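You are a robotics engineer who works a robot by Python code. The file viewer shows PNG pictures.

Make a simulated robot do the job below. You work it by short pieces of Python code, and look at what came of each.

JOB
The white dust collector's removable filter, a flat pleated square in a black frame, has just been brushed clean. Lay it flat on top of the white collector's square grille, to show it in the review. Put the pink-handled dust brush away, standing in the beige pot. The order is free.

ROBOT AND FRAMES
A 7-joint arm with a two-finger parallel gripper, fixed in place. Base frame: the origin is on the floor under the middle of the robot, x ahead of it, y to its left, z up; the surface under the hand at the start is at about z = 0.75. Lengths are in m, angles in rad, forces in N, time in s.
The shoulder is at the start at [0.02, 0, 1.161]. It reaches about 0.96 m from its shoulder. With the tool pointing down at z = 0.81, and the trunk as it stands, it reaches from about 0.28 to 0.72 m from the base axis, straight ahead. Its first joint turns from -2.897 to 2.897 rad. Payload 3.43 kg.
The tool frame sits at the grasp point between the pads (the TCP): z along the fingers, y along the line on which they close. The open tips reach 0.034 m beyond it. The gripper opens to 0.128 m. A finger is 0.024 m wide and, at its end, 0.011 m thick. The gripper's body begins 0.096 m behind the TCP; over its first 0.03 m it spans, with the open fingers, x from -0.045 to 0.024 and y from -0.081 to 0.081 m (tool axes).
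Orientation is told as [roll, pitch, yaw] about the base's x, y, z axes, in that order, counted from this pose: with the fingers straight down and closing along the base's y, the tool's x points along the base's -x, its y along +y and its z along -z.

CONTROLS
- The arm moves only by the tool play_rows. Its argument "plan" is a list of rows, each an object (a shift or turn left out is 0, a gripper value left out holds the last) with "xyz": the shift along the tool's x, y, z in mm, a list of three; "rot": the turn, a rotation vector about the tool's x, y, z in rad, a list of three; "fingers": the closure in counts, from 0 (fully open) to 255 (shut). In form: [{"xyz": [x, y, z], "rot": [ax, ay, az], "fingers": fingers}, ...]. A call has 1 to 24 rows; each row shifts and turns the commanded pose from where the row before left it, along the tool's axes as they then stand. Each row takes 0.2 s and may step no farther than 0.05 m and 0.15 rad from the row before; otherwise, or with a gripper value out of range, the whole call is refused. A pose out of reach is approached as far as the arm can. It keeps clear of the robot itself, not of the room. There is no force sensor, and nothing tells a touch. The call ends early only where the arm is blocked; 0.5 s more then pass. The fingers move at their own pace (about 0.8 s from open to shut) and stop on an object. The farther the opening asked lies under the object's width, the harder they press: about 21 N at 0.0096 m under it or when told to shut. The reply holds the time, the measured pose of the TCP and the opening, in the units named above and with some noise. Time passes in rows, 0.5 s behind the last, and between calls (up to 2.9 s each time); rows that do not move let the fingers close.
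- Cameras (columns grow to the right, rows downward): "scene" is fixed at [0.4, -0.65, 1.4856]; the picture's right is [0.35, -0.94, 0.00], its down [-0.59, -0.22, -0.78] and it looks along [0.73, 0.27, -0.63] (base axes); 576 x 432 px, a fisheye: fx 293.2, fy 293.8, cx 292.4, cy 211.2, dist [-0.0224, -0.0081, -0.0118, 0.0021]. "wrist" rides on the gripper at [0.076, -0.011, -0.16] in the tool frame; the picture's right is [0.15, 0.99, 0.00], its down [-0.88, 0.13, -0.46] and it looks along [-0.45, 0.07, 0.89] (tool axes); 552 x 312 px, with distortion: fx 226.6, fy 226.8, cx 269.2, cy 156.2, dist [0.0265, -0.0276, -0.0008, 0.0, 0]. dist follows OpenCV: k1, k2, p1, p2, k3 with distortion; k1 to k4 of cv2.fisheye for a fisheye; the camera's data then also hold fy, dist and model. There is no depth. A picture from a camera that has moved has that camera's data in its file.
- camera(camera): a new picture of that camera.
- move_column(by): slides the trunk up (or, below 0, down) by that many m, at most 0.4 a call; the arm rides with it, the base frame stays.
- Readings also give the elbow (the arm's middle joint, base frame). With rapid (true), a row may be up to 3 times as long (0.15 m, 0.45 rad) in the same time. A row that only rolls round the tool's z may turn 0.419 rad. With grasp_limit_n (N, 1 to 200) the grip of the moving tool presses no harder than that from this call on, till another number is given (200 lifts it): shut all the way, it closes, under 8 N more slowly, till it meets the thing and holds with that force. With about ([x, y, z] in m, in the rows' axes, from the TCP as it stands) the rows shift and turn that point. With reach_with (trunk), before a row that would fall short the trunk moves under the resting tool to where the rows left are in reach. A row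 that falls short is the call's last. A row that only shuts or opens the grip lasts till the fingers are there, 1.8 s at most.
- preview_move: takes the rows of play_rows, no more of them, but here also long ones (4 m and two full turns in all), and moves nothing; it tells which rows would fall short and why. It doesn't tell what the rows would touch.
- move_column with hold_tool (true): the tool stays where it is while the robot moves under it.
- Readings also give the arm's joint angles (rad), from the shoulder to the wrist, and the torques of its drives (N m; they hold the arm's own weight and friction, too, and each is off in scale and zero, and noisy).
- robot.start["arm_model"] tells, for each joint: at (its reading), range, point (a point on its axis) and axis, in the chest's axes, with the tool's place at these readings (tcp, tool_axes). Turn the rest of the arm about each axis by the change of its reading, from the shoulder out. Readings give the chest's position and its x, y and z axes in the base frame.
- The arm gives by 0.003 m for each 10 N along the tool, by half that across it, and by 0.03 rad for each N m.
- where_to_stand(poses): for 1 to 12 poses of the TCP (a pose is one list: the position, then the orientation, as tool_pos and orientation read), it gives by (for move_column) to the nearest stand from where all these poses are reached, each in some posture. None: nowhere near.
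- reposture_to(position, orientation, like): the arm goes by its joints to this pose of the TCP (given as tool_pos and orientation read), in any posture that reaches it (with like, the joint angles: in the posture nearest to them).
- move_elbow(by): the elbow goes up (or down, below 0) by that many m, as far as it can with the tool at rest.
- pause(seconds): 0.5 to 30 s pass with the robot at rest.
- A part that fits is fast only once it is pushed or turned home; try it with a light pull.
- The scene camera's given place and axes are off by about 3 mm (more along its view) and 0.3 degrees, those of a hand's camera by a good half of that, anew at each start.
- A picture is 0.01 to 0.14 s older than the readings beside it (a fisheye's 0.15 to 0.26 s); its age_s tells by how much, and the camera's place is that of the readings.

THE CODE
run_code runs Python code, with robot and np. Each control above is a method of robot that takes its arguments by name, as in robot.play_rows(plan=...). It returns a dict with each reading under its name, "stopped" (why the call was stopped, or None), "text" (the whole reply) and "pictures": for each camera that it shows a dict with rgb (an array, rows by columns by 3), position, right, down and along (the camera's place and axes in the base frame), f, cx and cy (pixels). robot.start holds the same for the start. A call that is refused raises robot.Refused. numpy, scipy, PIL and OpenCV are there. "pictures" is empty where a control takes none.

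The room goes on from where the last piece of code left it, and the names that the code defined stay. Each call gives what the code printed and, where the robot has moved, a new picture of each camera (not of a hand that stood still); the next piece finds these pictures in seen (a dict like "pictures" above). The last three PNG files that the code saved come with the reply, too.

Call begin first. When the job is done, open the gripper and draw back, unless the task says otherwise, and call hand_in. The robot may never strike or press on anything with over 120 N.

Request:
begin()

```text
The code runs in /workdir/runs/start0.
time_s: 0.0
tool_pos: [0.4837, 0.122, 0.982]
orientation: [0.0, 0.0, 0.0]
opening: 0.1281
joint angles: [-0.234, 0.518, 0.03, 1.845, -0.021, 0.778, 0.274]
joint torques: [1.19, -14.93, 1.07, -5.78, 0.01, 0.24, -0.13]
elbow: [0.2227, 0.0508, 1.4508]
trunk travel left (down, up): [-0.225, 0.099]
chest position: [0.0002, -0.0008, 1.1607]
chest axes: [[1.0, 0.0, 0.0], [0.0, 1.0, 0.0], [0.0, 0.0, 1.0]]
at 0 s; pictures: scene, wrist
```

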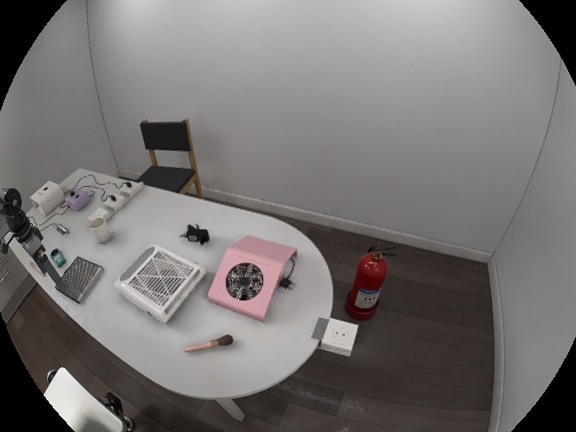

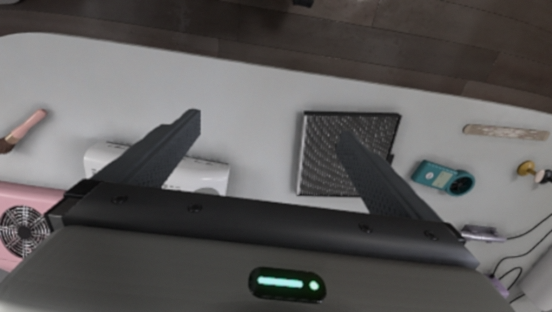

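```python
import cv2, json
from PIL import Image
s=robot.start
print(s.keys())
for k,v in s.items():
    if k not in('pictures','text'): print(k,v)
for k,p in s['pictures'].items():
    print(k,{a:b for a,b in p.items() if a!='rgb'})
im=s['pictures']['scene']['rgb']
Image.fromarray(im[150:400,0:340]).resize((1360,1000),Image.BICUBIC).save('a.png')
im=s['pictures']['wrist']['rgb']
Image.fromarray(im).resize((552*3,312*3),Image.BICUBIC).save('b.png')
```

```text
dict_keys(['stopped', 'text', 'time_s', 'tool_pos', 'orientation', 'opening', 'joint angles', 'joint torques', 'elbow', 'trunk travel left (down, up)', 'chest position', 'chest axes', 'pictures', 'arm_model'])
stopped None
time_s 0.0
tool_pos [0.4837, 0.122, 0.982]
orientation [0.0, 0.0, 0.0]
opening 0.1281
joint angles [-0.234, 0.518, 0.03, 1.845, -0.021, 0.778, 0.274]
joint torques [1.19, -14.93, 1.07, -5.78, 0.01, 0.24, -0.13]
elbow [0.2227, 0.0508, 1.4508]
trunk travel left (down, up) [-0.225, 0.099]
chest position [0.0002, -0.0008, 1.1607]
chest axes [[1.0, 0.0, 0.0], [0.0, 1.0, 0.0], [0.0, 0.0, 1.0]]
arm_model {'at': [-0.23457, 0.51801, 0.02932, 1.84534, -0.02059, 0.77842, 0.27471], 'range': [[-2.86234, 2.86234], [-1.46608, 2.05949], [-2.56563, 2.56563], [0.03491, 2.56563], [-2.86234, 2.86234], [-2.00713, 2.00713], [-3.00197, 3.00197]], 'point': [[0.02, 0.0, -0.15], [0.02, 0.0, 0.0], [0.072, 0.0124, 0.0938], [0.2235, 0.0497, 0.295], [0.3241, 0.0773, 0.2405], [0.485, 0.1227, 0.071], [0.485, 0.1227, 0.001]], 'axis': [[0.0, 0.0, -1.0], [-0.2325, 0.9726, 0.0], [0.4816, 0.1151, 0.8688], [-0.2571, 0.9663, 0.0145], [0.6759, 0.1906, -0.7119], [-0.2713, 0.9625, 0.0], [0.0001, 0.0, -1.0]], 'slides': [False, False, False, False, False, False, False], 'tcp': [0.485, 0.1227, -0.18], 'tool_axes': [[-1.0, -0.0001, -0.0001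], [-0.0001, 1.0, 0.0], [0.0001, 0.0, -1.0]]}
scene {'position': array([ 0.4   , -0.65  ,  1.4856]), 'right': array([ 0.3515, -0.9362,  0.    ]), 'down': array([-0.5868, -0.2204, -0.7792]), 'along': array([ 0.7294,  0.2739, -0.6268]), 'f': 293.2, 'cx': 292.4, 'cy': 211.2, 'fy': 293.8, 'dist': array([-0.0224, -0.0081, -0.0118,  0.0021]), 'model': 'fisheye', 'age_s': 0.175}
wrist {'position': array([0.4087, 0.1114, 1.1413]), 'right': array([-1.450e-01,  9.894e-01,  3.000e-04]), 'down': array([0.8804, 0.1289, 0.4564]), 'along': array([ 0.4516,  0.0665, -0.8898]), 'f': 226.6, 'cx': 269.2, 'cy': 156.2, 'fy': 226.8, 'dist': array([ 0.0265, -0.0276, -0.0008,  0.    ,  0.    ]), 'model': 'radial', 'age_s': 0.098}
at 0 s; pictures: a.png, b.png
```

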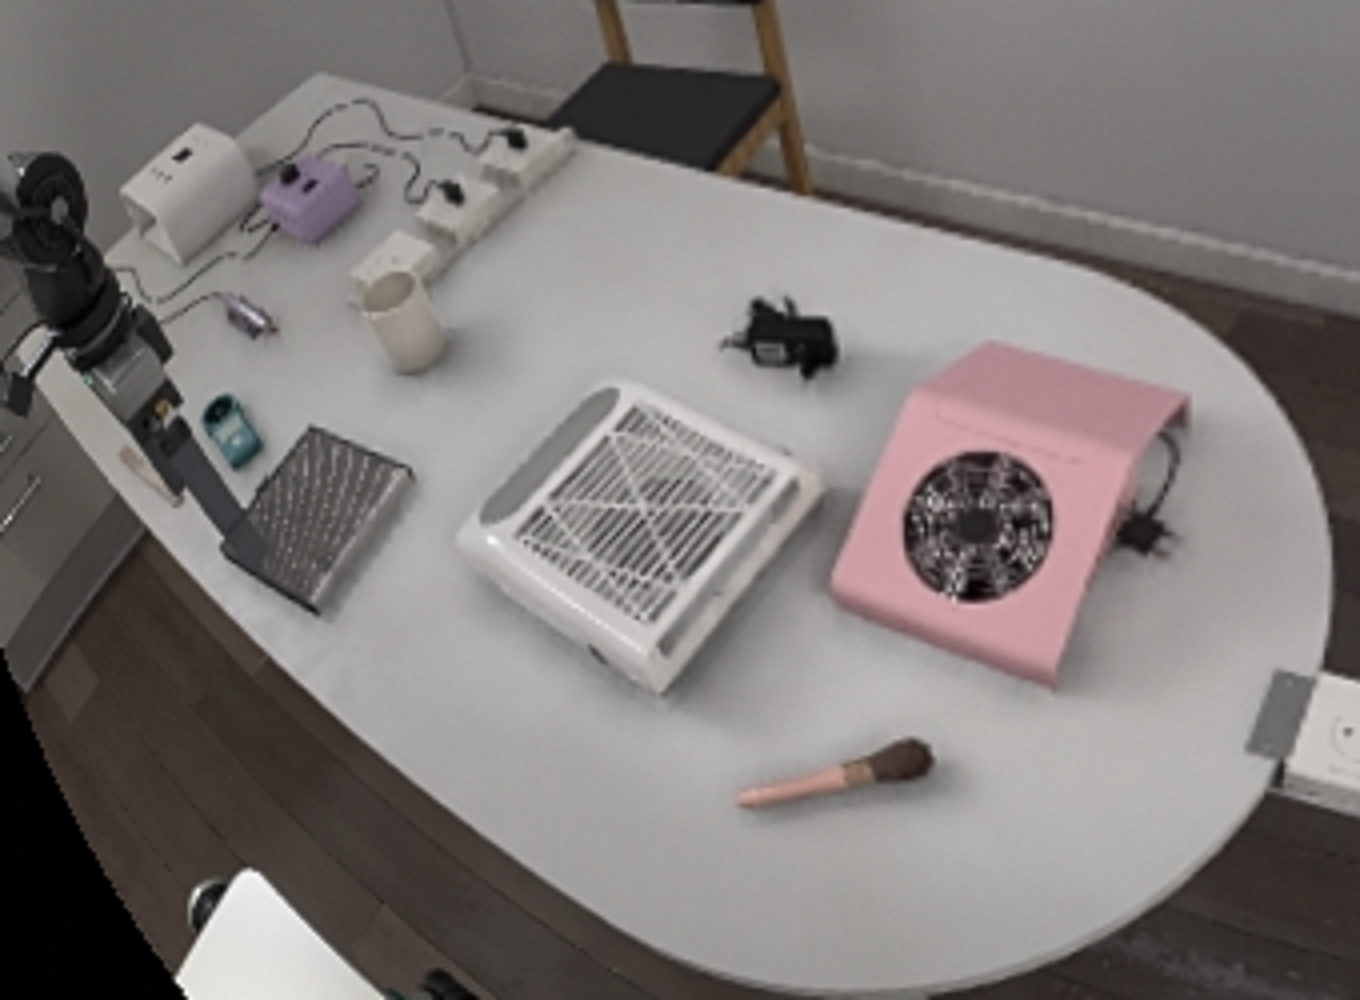

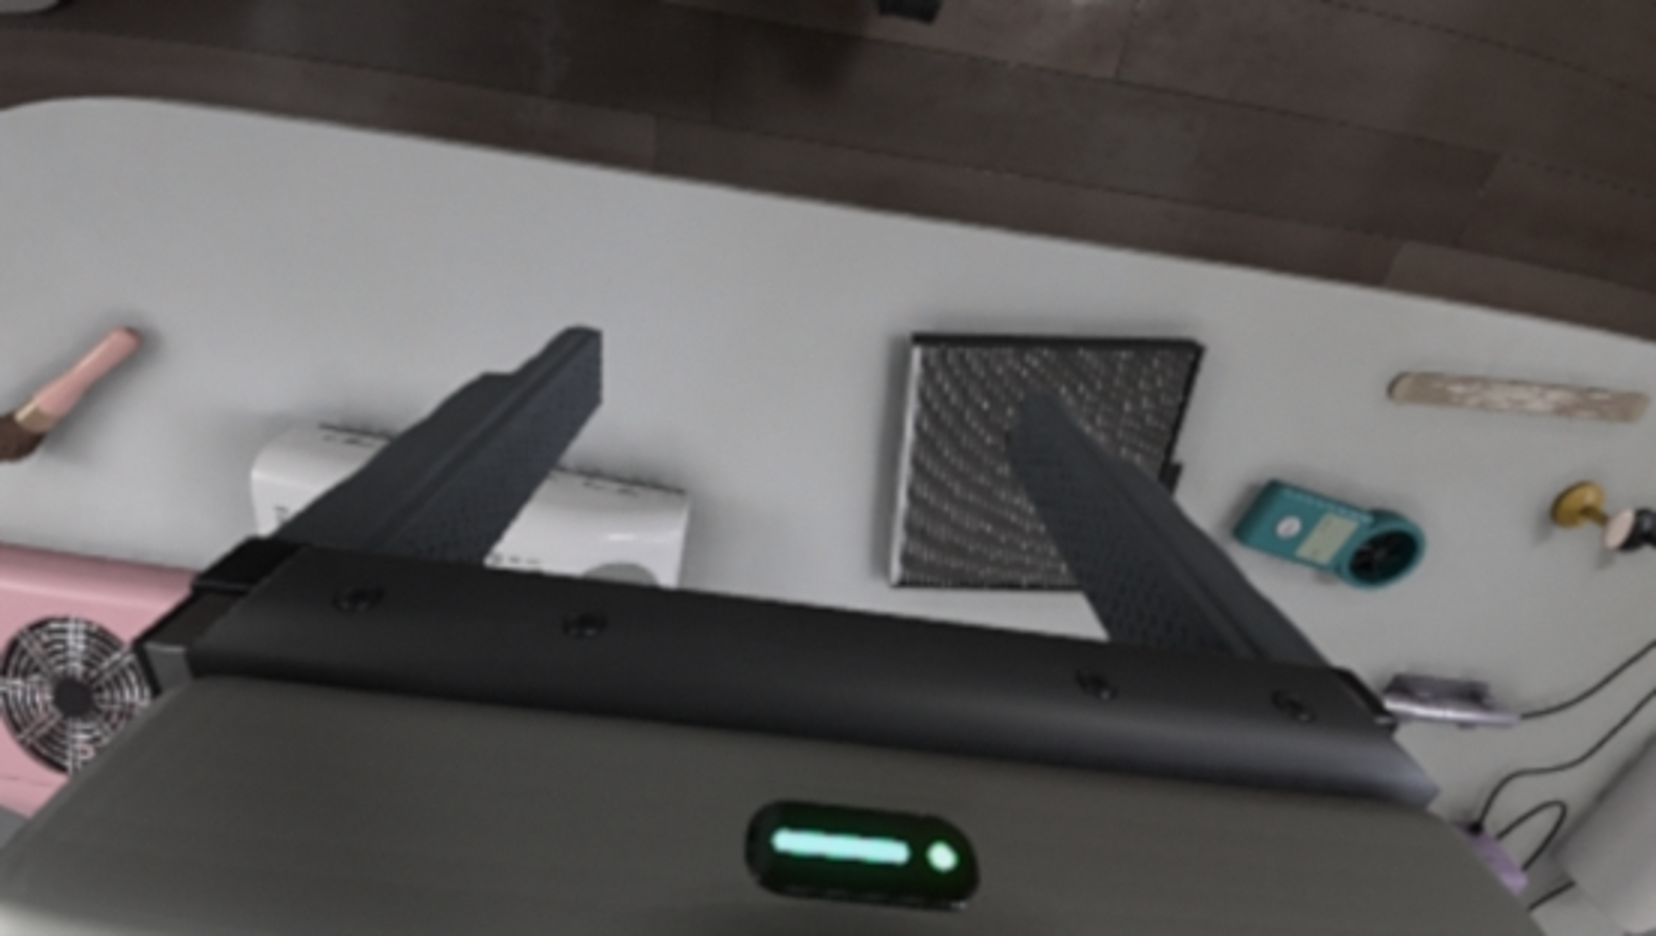

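```python
from scipy.spatial.transform import Rotation as Rot
import time
np.set_printoptions(precision=4,suppress=True)
def K(p): return np.array([[p['f'],0,p['cx']],[0,p['fy'],p['cy']],[0,0,1.]])
def Rc(p):
    M=np.array([p['right'],p['down'],p['along']]).T
    u,_,v=np.linalg.svd(M); return u@v
def ray(p,uv):
    a=np.array(uv,float).reshape(-1,1,2)
    if p['model']=='fisheye': n=cv2.fisheye.undistortPoints(a,K(p),np.array(p['dist'],float))
    else: n=cv2.undistortPoints(a,K(p),np.array(p['dist'],float))
    n=n.reshape(-1,2); d=np.c_[n,np.ones(len(n))]@Rc(p).T
    return d/np.linalg.norm(d,axis=1)[:,None]
def onz(p,uv,z):
    d=ray(p,uv); o=np.array(p['position']); return o+d*((z-o[2])/d[:,2])[:,None]
def proj(p,X):
    X=(np.array(X,float).reshape(-1,3)-p['position'])@Rc(p)
    if p['model']=='fisheye': u,_=cv2.fisheye.projectPoints(X.reshape(-1,1,3),np.zeros(3),np.zeros(3),K(p),np.array(p['dist'],float))
    else: u,_=cv2.projectPoints(X.reshape(-1,1,3),np.zeros(3),np.zeros(3),K(p),np.array(p['dist'],float))
    return u.reshape(-1,2)
def tri(obs):
    A=np.zeros((3,3));b=np.zeros(3)
    for p,uv in obs:
        d=ray(p,uv)[0];M=np.eye(3)-np.outer(d,d);A+=M;b+=M@p['position']
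    X=np.linalg.solve(A,b)
    return X,[np.round(proj(p,X)[0]-uv,1) for p,uv in obs]
S0=s['pictures']['scene'];W0=s['pictures']['wrist']
def sc(u,v): return ((u+.5)/4-.5,(v+.5)/4-.5+150)
def wr(u,v): return ((u+.5)/3-.5,(v+.5)/3-.5)
print('filter corners')
for a,b in [((316,607),(914,335)),((412,468),(893,583))]:
    print(tri([(S0,sc(*a)),(W0,wr(*b))]))
print(onz(W0,[wr(914,335),wr(1203,343),wr(893,585)],0.765))
print(onz(S0,[sc(316,607),sc(412,468),sc(311,427)],0.765))
print('brush',tri([(S0,sc(738,800)),(W0,wr(135,332))]),tri([(S0,sc(858,773)),(W0,wr(32,415))]))
print(onz(S0,[sc(738,800),sc(858,773),sc(935,755)],0.76))
print('pot',onz(S0,[sc(418,352)],0.75),onz(S0,[sc(390,292)],0.84))
print('grille',onz(S0,[sc(515,540),sc(655,625),sc(785,465),sc(630,398)],0.82))
```

```text
filter corners
(array([0.5133, 0.1882, 0.7569]), [array([-0.4,  1. ]), array([-0.2,  2.5])])
(array([0.6874, 0.2125, 0.7565]), [array([-0.1,  1. ]), array([0.3, 1.7])])
[[0.5068 0.186  0.765 ]
 [0.4881 0.3483 0.765 ]
 [0.6787 0.2092 0.765 ]]
[[0.5163 0.1807 0.765 ]
 [0.6876 0.206  0.765 ]
 [0.6637 0.3728 0.765 ]]
brush (array([ 0.5788, -0.2639,  0.7504]), [array([-0.4,  1.1]), array([0.3, 2. ])]) (array([ 0.6354, -0.3355,  0.762 ]), [array([-0.1,  0.6]), array([0.1, 1. ])])
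[[ 0.58   -0.268   0.76  ]
 [ 0.638  -0.3341  0.76  ]
 [ 0.6736 -0.3761  0.76  ]]
pot [[0.813  0.3491 0.75  ]] [[0.8094 0.3361 0.84  ]]
grille [[ 0.6575 -0.0112  0.82  ]
 [ 0.6514 -0.1689  0.82  ]
 [ 0.8202 -0.1757  0.82  ]
 [ 0.8244 -0.0045  0.82  ]]
at 0 s; pictures: none, as the robot has not moved
```

```python
R0=np.diag([-1.,1,-1])
def RofO(o): return Rot.from_euler('xyz',o).as_matrix()@R0
def OofR(R): return Rot.from_matrix(R@R0.T).as_euler('xyz')
st={'p':np.array(s['tool_pos']),'R':RofO(s['orientation']),'last':s}
def show(r):
    print('t',r['time_s'],'pos',r['tool_pos'],'ori',r['orientation'],'open',r['opening'],'stopped',r['stopped'])
    print('   q',r['joint angles'],'tau',r['joint torques'],'elbow',r['elbow'],'chest',r['chest position'][2])
def sync(r):
    st['p']=np.array(r['tool_pos']);st['R']=RofO(r['orientation']);st['last']=r
def rows_to(p0,Ra,p1,Rb,step=0.03,astep=0.1,n=None):
    rv=Rot.from_matrix(Ra.T@Rb).as_rotvec()
    if n is None: n=max(1,int(np.ceil(max(np.linalg.norm(p1-p0)/step,np.linalg.norm(rv)/astep)-1e-6)))
    rows=[];R=Ra.copy()
    for i in range(n):
        rows.append({'xyz':[float(x) for x in R.T@(p1-p0)/n*1000],'rot':[float(x) for x in rv/n]})
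        R=R@Rot.from_rotvec(rv/n).as_matrix()
    return rows
def go(p=None,o=None,R=None,step=0.03,astep=0.1,fingers=None,quiet=False,**kw):
    p=st['p'].copy() if p is None else np.array(p,float)
    if R is None: R=st['R'] if o is None else RofO(o)
    rows=rows_to(st['p'],st['R'],p,R,step,astep)
    if fingers is not None: rows[0]['fingers']=int(fingers)
    for i in range(0,len(rows),24):
        r=robot.play_rows(plan=rows[i:i+24],**kw)
        if r['stopped']:
            print('STOPPED',r['text']);sync(r);return r
    st['p']=p;st['R']=R;st['last']=r
    if not quiet:
        show(r);print('   err mm',(np.array(r['tool_pos'])-p)*1000,'rot',Rot.from_matrix(RofO(r['orientation'])@R.T).as_rotvec())
    return r
def prev(p,o=None,R=None):
    if R is None: R=st['R'] if o is None else RofO(o)
    rows=rows_to(st['p'],st['R'],np.array(p,float),R,n=4)
    r=robot.preview_move(plan=rows);print(r['text']);return r
def grip(c,**kw):
    r=robot.play_rows(plan=[{'fingers':int(c)}],**kw);show(r);st['last']=r;return r
P={}
def snap(name,cam='wrist'):
    r=robot.camera(camera=cam);P[name]=r['pictures'][cam];return P[name]
def crop(p,box,sc_,fn,pts=None,gamma=1.0,grid=0):
    x0,y0,x1,y1=box
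    im=p['rgb'][y0:y1,x0:x1].astype(float)/255
    im=(im**gamma*255).astype(np.uint8)
    im=cv2.resize(im,None,fx=sc_,fy=sc_,interpolation=cv2.INTER_CUBIC)
    im=np.ascontiguousarray(im)
    if pts is not None:
        for u,v in proj(p,pts):
            cv2.circle(im,(int(round((u-x0+.5)*sc_-.5)),int(round((v-y0+.5)*sc_-.5))),3,(255,0,0),-1)
    Image.fromarray(im).save(fn)
def un(box,sc_,u,v): return np.array(((u+.5)/sc_-.5+box[0],(v+.5)/sc_-.5+box[1]))
FW=(0,0,552,312)
print(onz(W0,[wr(300,120),wr(800,198),wr(1200,262),wr(1650,340)],0.75))
go([0.58,0.27,0.95],[0,0,0])
crop(snap('f1'),FW,3,'a.png',gamma=0.7)
```

```text
[[ 0.4469 -0.1452  0.75  ]
 [ 0.4465  0.1124  0.75  ]
 [ 0.4476  0.3373  0.75  ]
 [ 0.4462  0.6342  0.75  ]]
t 1.8 pos [0.5819, 0.2712, 0.9488] ori [-0.002, 0.002, 0.0] open 0.1281 stopped None
   q [-0.431, 0.913, 0.033, 1.21, -0.033, 1.023, 0.469] tau [1.14, -20.56, 1.43, -6.25, 0.12, 0.22, -0.15] elbow [0.2974, 0.1305, 1.3535] chest 1.1607
   err mm [ 1.9  1.2 -1.2] rot [-0.002  0.002  0.   ]
at 2 s; pictures: scene, wrist, a.png
```

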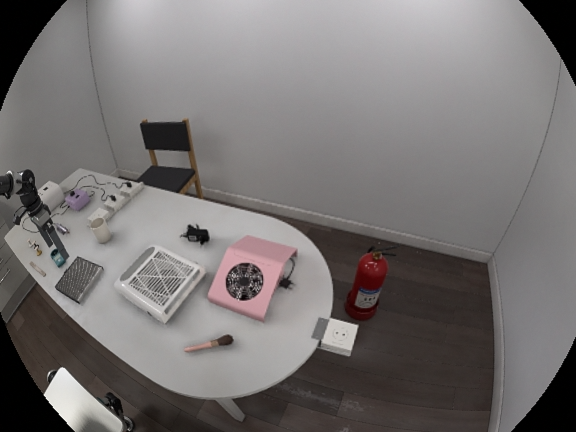

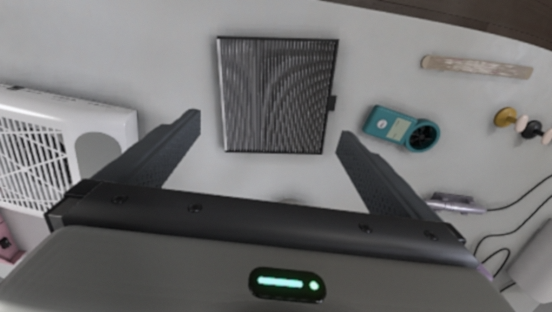

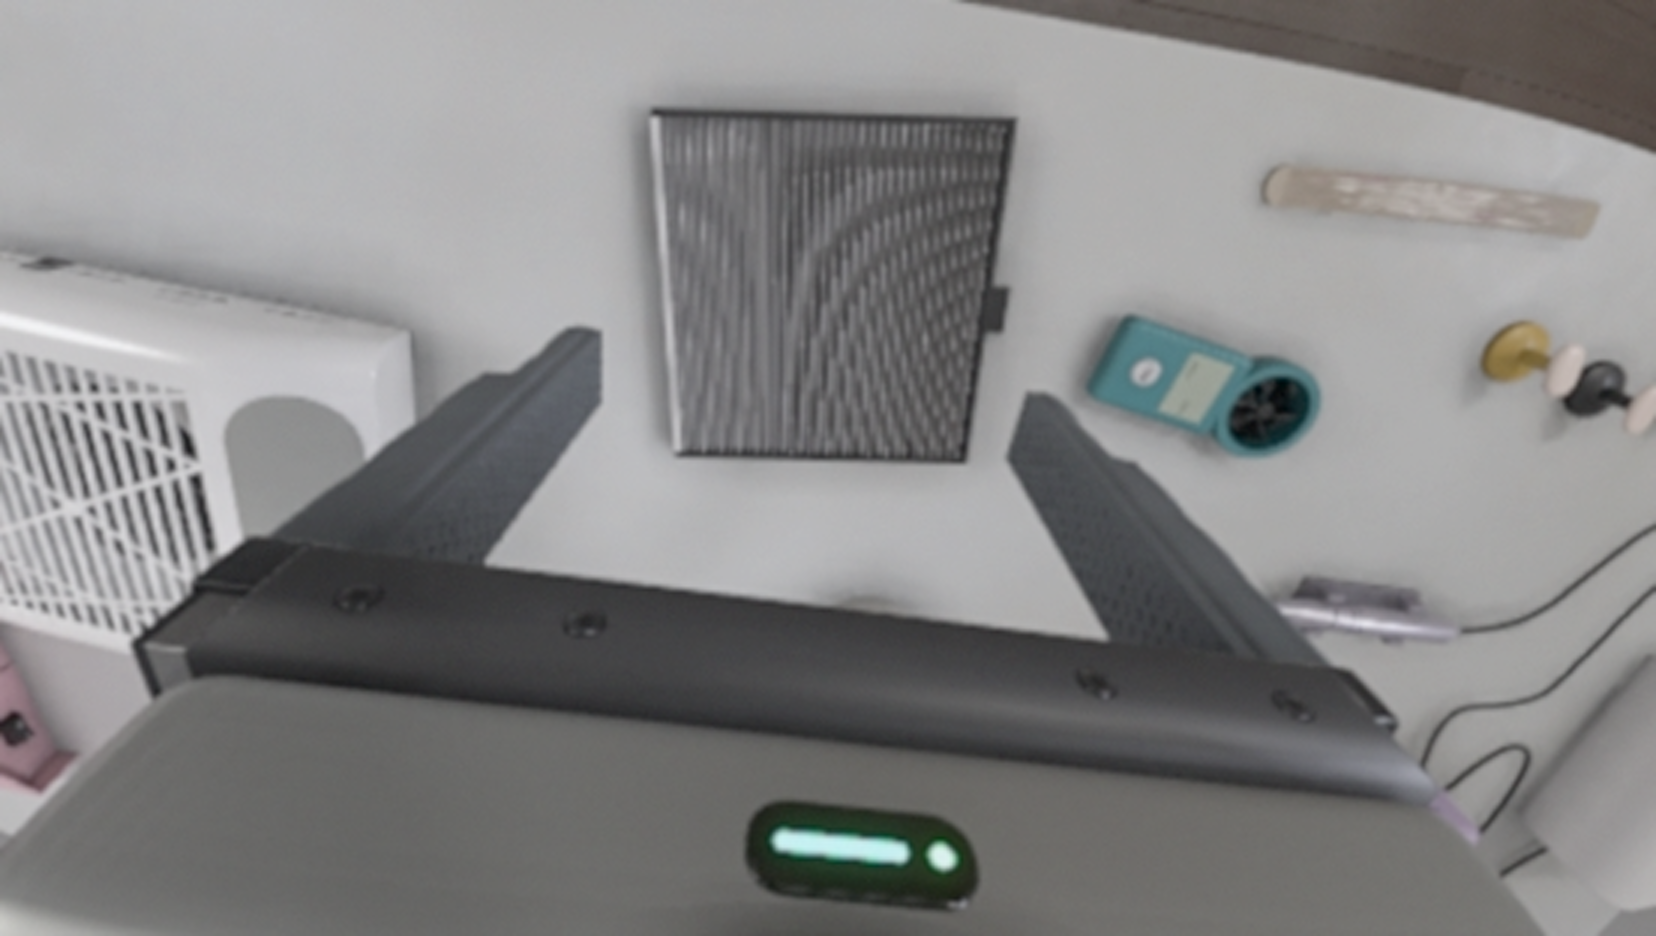

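```python
crop(seen['scene'],(20,230,140,320),10,'c.png',gamma=0.7);P['s1']=seen['scene']
go([0.57,0.42,0.88],[0,0,0])
crop(snap('f2'),FW,3,'a.png',gamma=0.7)
go([0.49,0.28,0.85],[0,0,0])
crop(snap('f3'),FW,3,'b.png',gamma=0.7)
```

```text
t 3.6 pos [0.571, 0.4212, 0.8798] ori [-0.002, 0.0, 0.0] open 0.1281 stopped None
   q [-0.644, 1.281, 0.03, 0.677, -0.031, 1.185, 0.665] tau [1.74, -23.64, 1.11, -6.9, 0.09, 0.28, -0.19] elbow [0.3041, 0.2134, 1.2289] chest 1.1607
   err mm [ 1.   1.2 -0.2] rot [-0.002  0.     0.   ]
t 5.3 pos [0.4897, 0.2822, 0.8495] ori [0.003, -0.004, 0.0] open 0.1281 stopped None
   q [-0.517, 0.904, 0.03, 1.578, -0.035, 0.654, 0.562] tau [1.23, -18.99, 1.0, -5.12, -0.07, 0.31, -0.14] elbow [0.284, 0.1521, 1.3573] chest 1.1607
   err mm [-0.3  2.2 -0.5] rot [ 0.003 -0.004  0.   ]
at 5 s; pictures: scene, wrist, c.png, a.png, b.png
```

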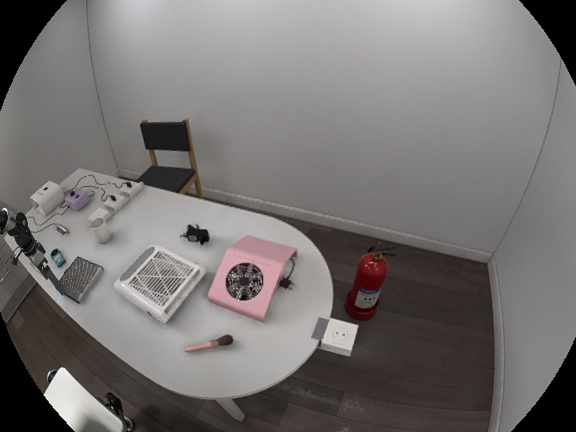

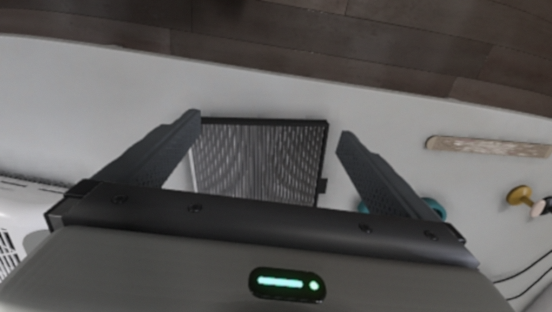

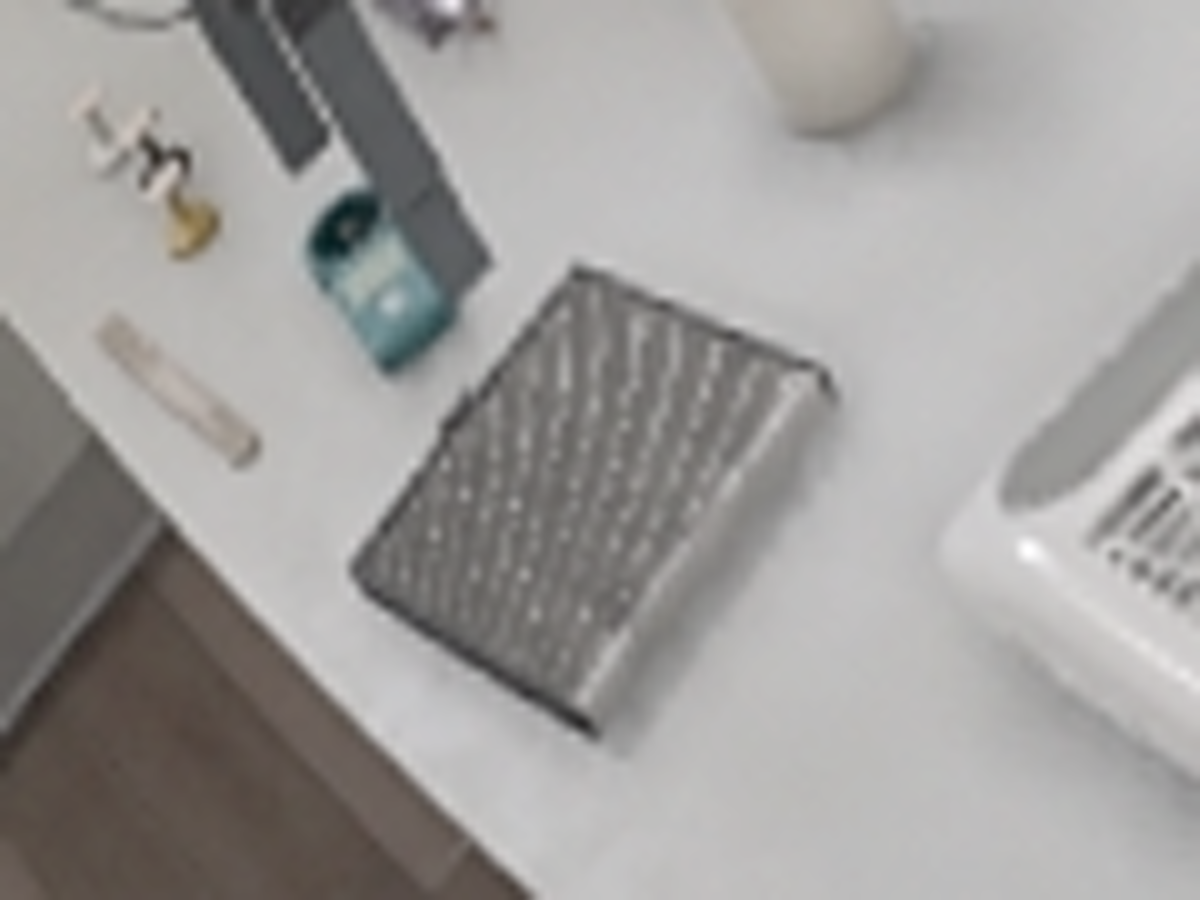

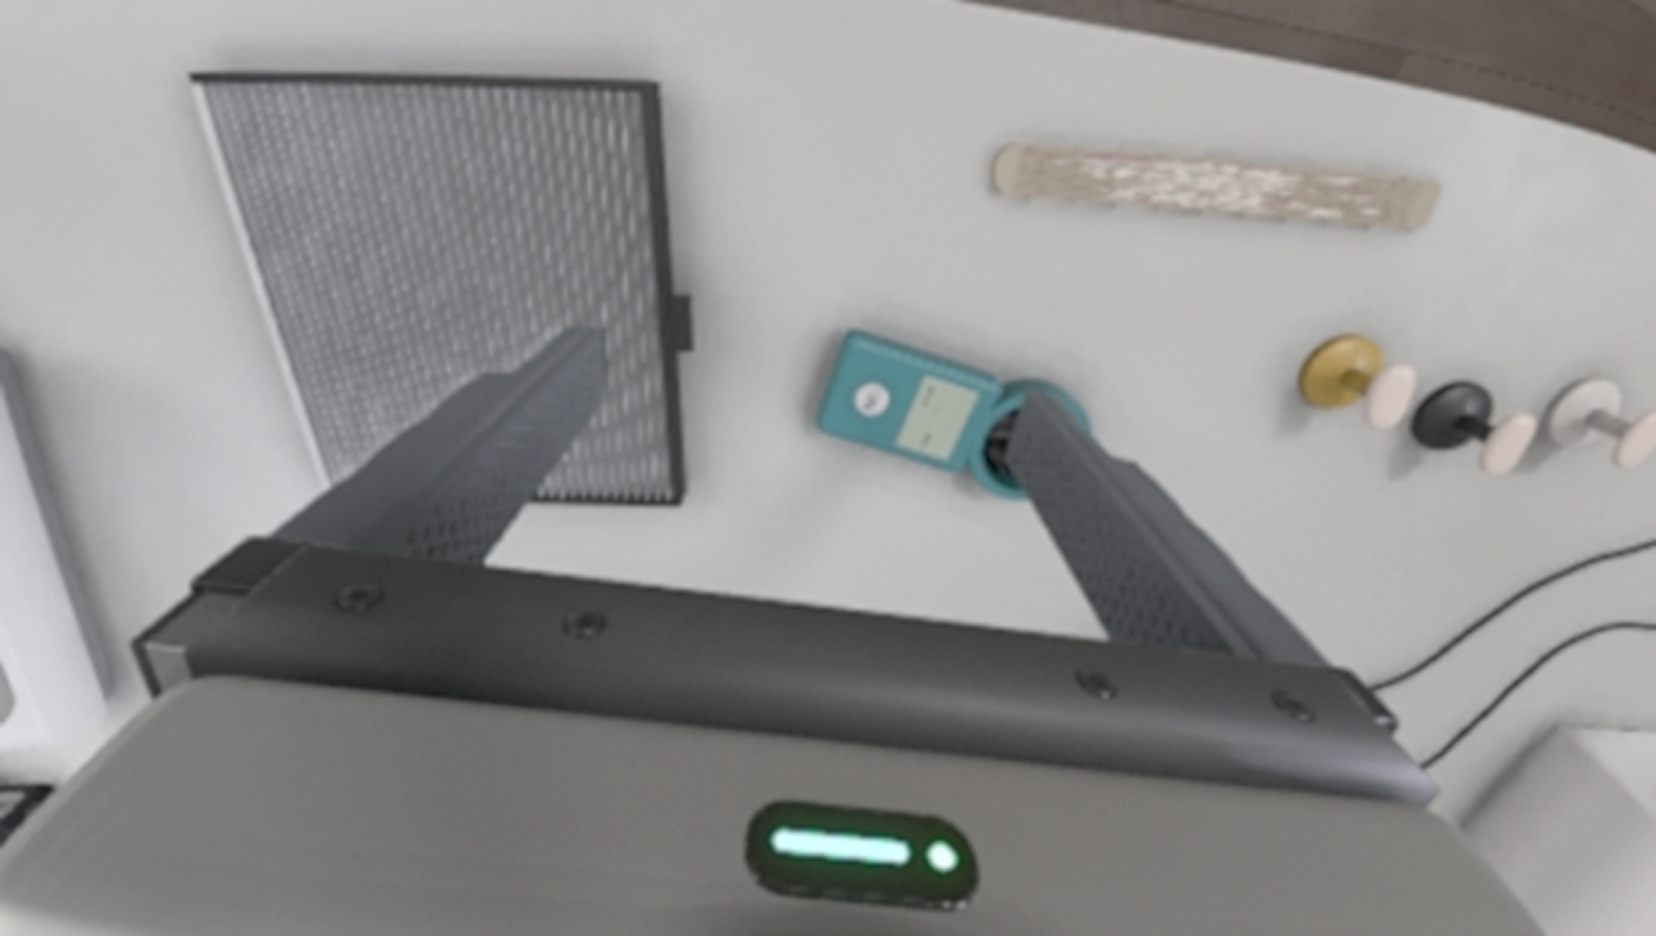

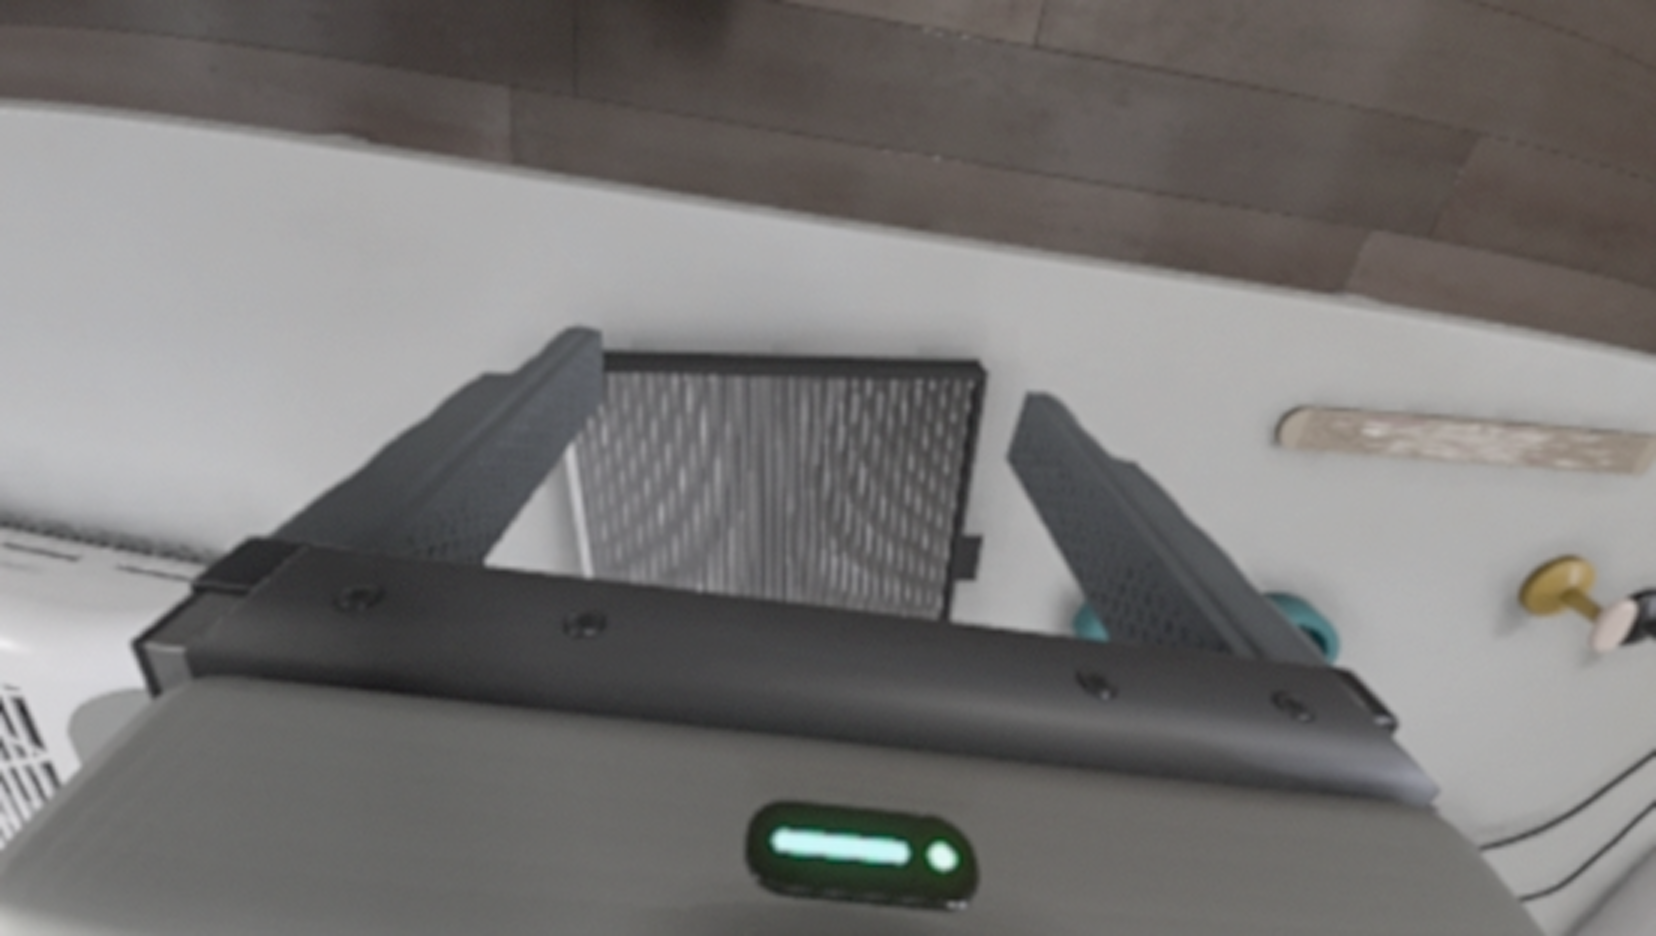

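```python
def T(*obs):
    return tri([(P[n],np.array(wr(u,v))) for n,u,v in obs])
P['w0']=W0
print('A',T(('f1',651,112),('f2',191,75)))
print('B',T(('f1',1016,120),('f2',645,84),('f3',986,371)))
print('Bbot',T(('f2',658,84),('f3',978,361)))
print('C',T(('f1',966,462),('f2',674,504)))
print('D',T(('f1',675,457),('w0',893,586)))
print('tab1',T(('f1',1008,288),('f2',690,295),('f3',981,537)))
print('tab2',T(('f1',1002,332),('f2',693,349),('f3',975,579)))
print('file',T(('f1',1263,186),('f2',993,172),('f3',1276,430),('w0',1390,390)))
print('anemo',T(('f1',1146,373),('f2',871,399),('w0',1288,526)))
crop(P['f2'],(170,10,260,180),7,'a.png',gamma=0.5)
crop(P['f3'],(250,105,350,210),10,'b.png',gamma=0.5)
print(onz(P['f3'],[wr(500,166),wr(900,228),wr(1300,294),wr(1650,358)],0.75))
print(onz(P['f1'],[wr(1000,6),wr(1300,62),wr(1650,152)],0.75))
```

```text
A (array([0.5121, 0.1883, 0.7578]), [array([-0. , -0.7]), array([0.2, 0.8])])
B (array([0.4912, 0.3515, 0.7585]), [array([-1. , -0.8]), array([ 0.9, -0.4]), array([0.4, 1.3])])
Bbot (array([0.491 , 0.3518, 0.742 ]), [array([-0.1,  0.1]), array([ 0.1, -0.1])])
C (array([0.6596, 0.3714, 0.766 ]), [array([-0.1, -0.7]), array([0.1, 0.8])])
D (array([0.6829, 0.2099, 0.7618]), [array([ 0.3, -0.5]), array([-0.2,  0.4])])
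tab1 (array([0.5653, 0.3708, 0.7551]), [array([-0.5, -0.5]), array([0. , 0.7]), array([0.6, 0. ])])
tab2 (array([0.5877, 0.3738, 0.7556]), [array([-0.5, -0.6]), array([0.2, 0.5]), array([0.5, 0.2])])
file (array([0.502 , 0.4834, 0.747 ]), [array([-0.3,  0.1]), array([-0.2,  0.1]), array([1.4, 1. ]), array([-0.6, -0.8])])
anemo (array([0.5956, 0.4518, 0.7652]), [array([-0.1, -0.7]), array([0.1, 0.7]), array([0. , 0.1])])
[[0.4453 0.168  0.75  ]
 [0.4447 0.3085 0.75  ]
 [0.446  0.462  0.75  ]
 [0.446  0.6222 0.75  ]]
[[0.4497 0.336  0.75  ]
 [0.4498 0.476  0.75  ]
 [0.4501 0.675  0.75  ]]
at 5 s; pictures: a.png, b.png
```

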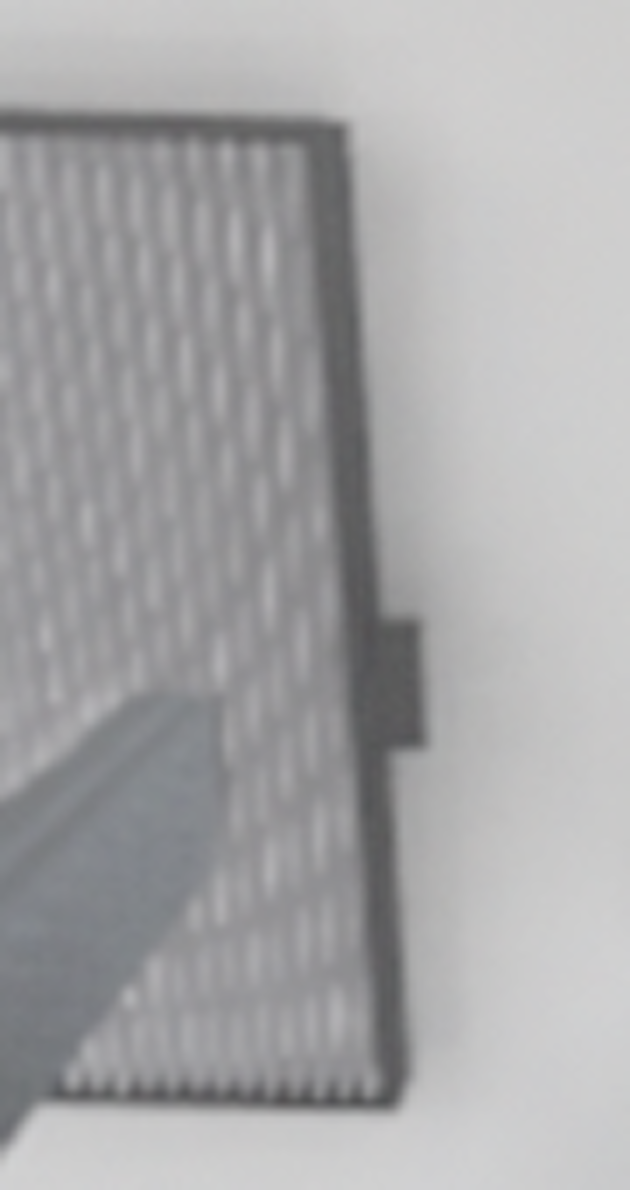

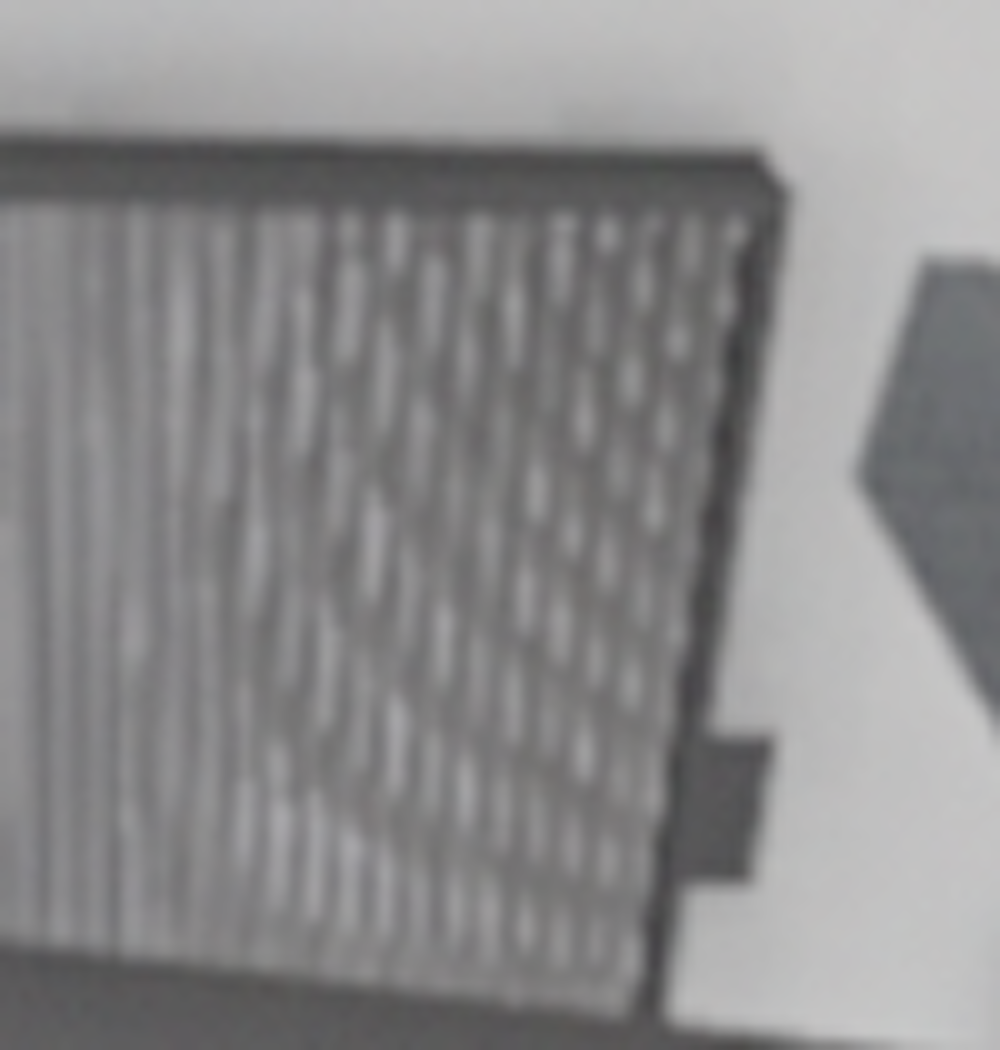

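```python
go([0.55,0.28,1.0],[0,0,0],quiet=True)
go([0.72,0.30,1.0],[0,-0.45,0.3])
crop(snap('p1'),FW,3,'a.png',gamma=0.9)
go([0.76,0.15,1.0],[0,-0.45,0.3])
crop(snap('p2'),FW,3,'b.png',gamma=0.9)
go([0.70,-0.08,1.0],[0,-0.15,0.0])
crop(snap('c1'),FW,3,'c.png',gamma=1.2)
```

```text
t 8.7 pos [0.722, 0.3003, 0.9987] ori [-0.003, -0.451, 0.302] open 0.1281 stopped None
   q [-0.396, 0.983, 0.054, 1.0, -0.148, 0.716, 0.202] tau [0.86, -22.45, 0.93, -7.25, -0.08, -0.34, -0.05] elbow [0.3144, 0.1253, 1.3306] chest 1.1607
   err mm [ 2.   0.3 -1.3] rot [-0.0023 -0.0018  0.0007]
t 10.3 pos [0.7618, 0.1505, 0.9991] ori [-0.003, -0.455, 0.305] open 0.1281 stopped None
   q [-0.11, 0.96, 0.148, 1.051, -0.098, 0.688, -0.073] tau [1.38, -21.65, 2.46, -7.48, 0.14, -0.16, -0.14] elbow [0.3339, 0.0409, 1.3391] chest 1.1607
   err mm [ 1.8  0.5 -0.9] rot [-0.0011 -0.0056  0.0037]
t 12.3 pos [0.701, -0.0798, 1.001] ori [0.0, -0.155, 0.001] open 0.1281 stopped None
   q [0.157, 0.934, 0.068, 1.025, -0.044, 1.031, -0.103] tau [0.8, -20.78, 0.73, -7.3, -0.05, 0.13, -0.08] elbow [0.3245, -0.0486, 1.3437] chest 1.1607
   err mm [1.  0.2 1. ] rot [ 0.    -0.005  0.001]
at 12 s; pictures: scene, wrist, a.png, b.png, c.png
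```

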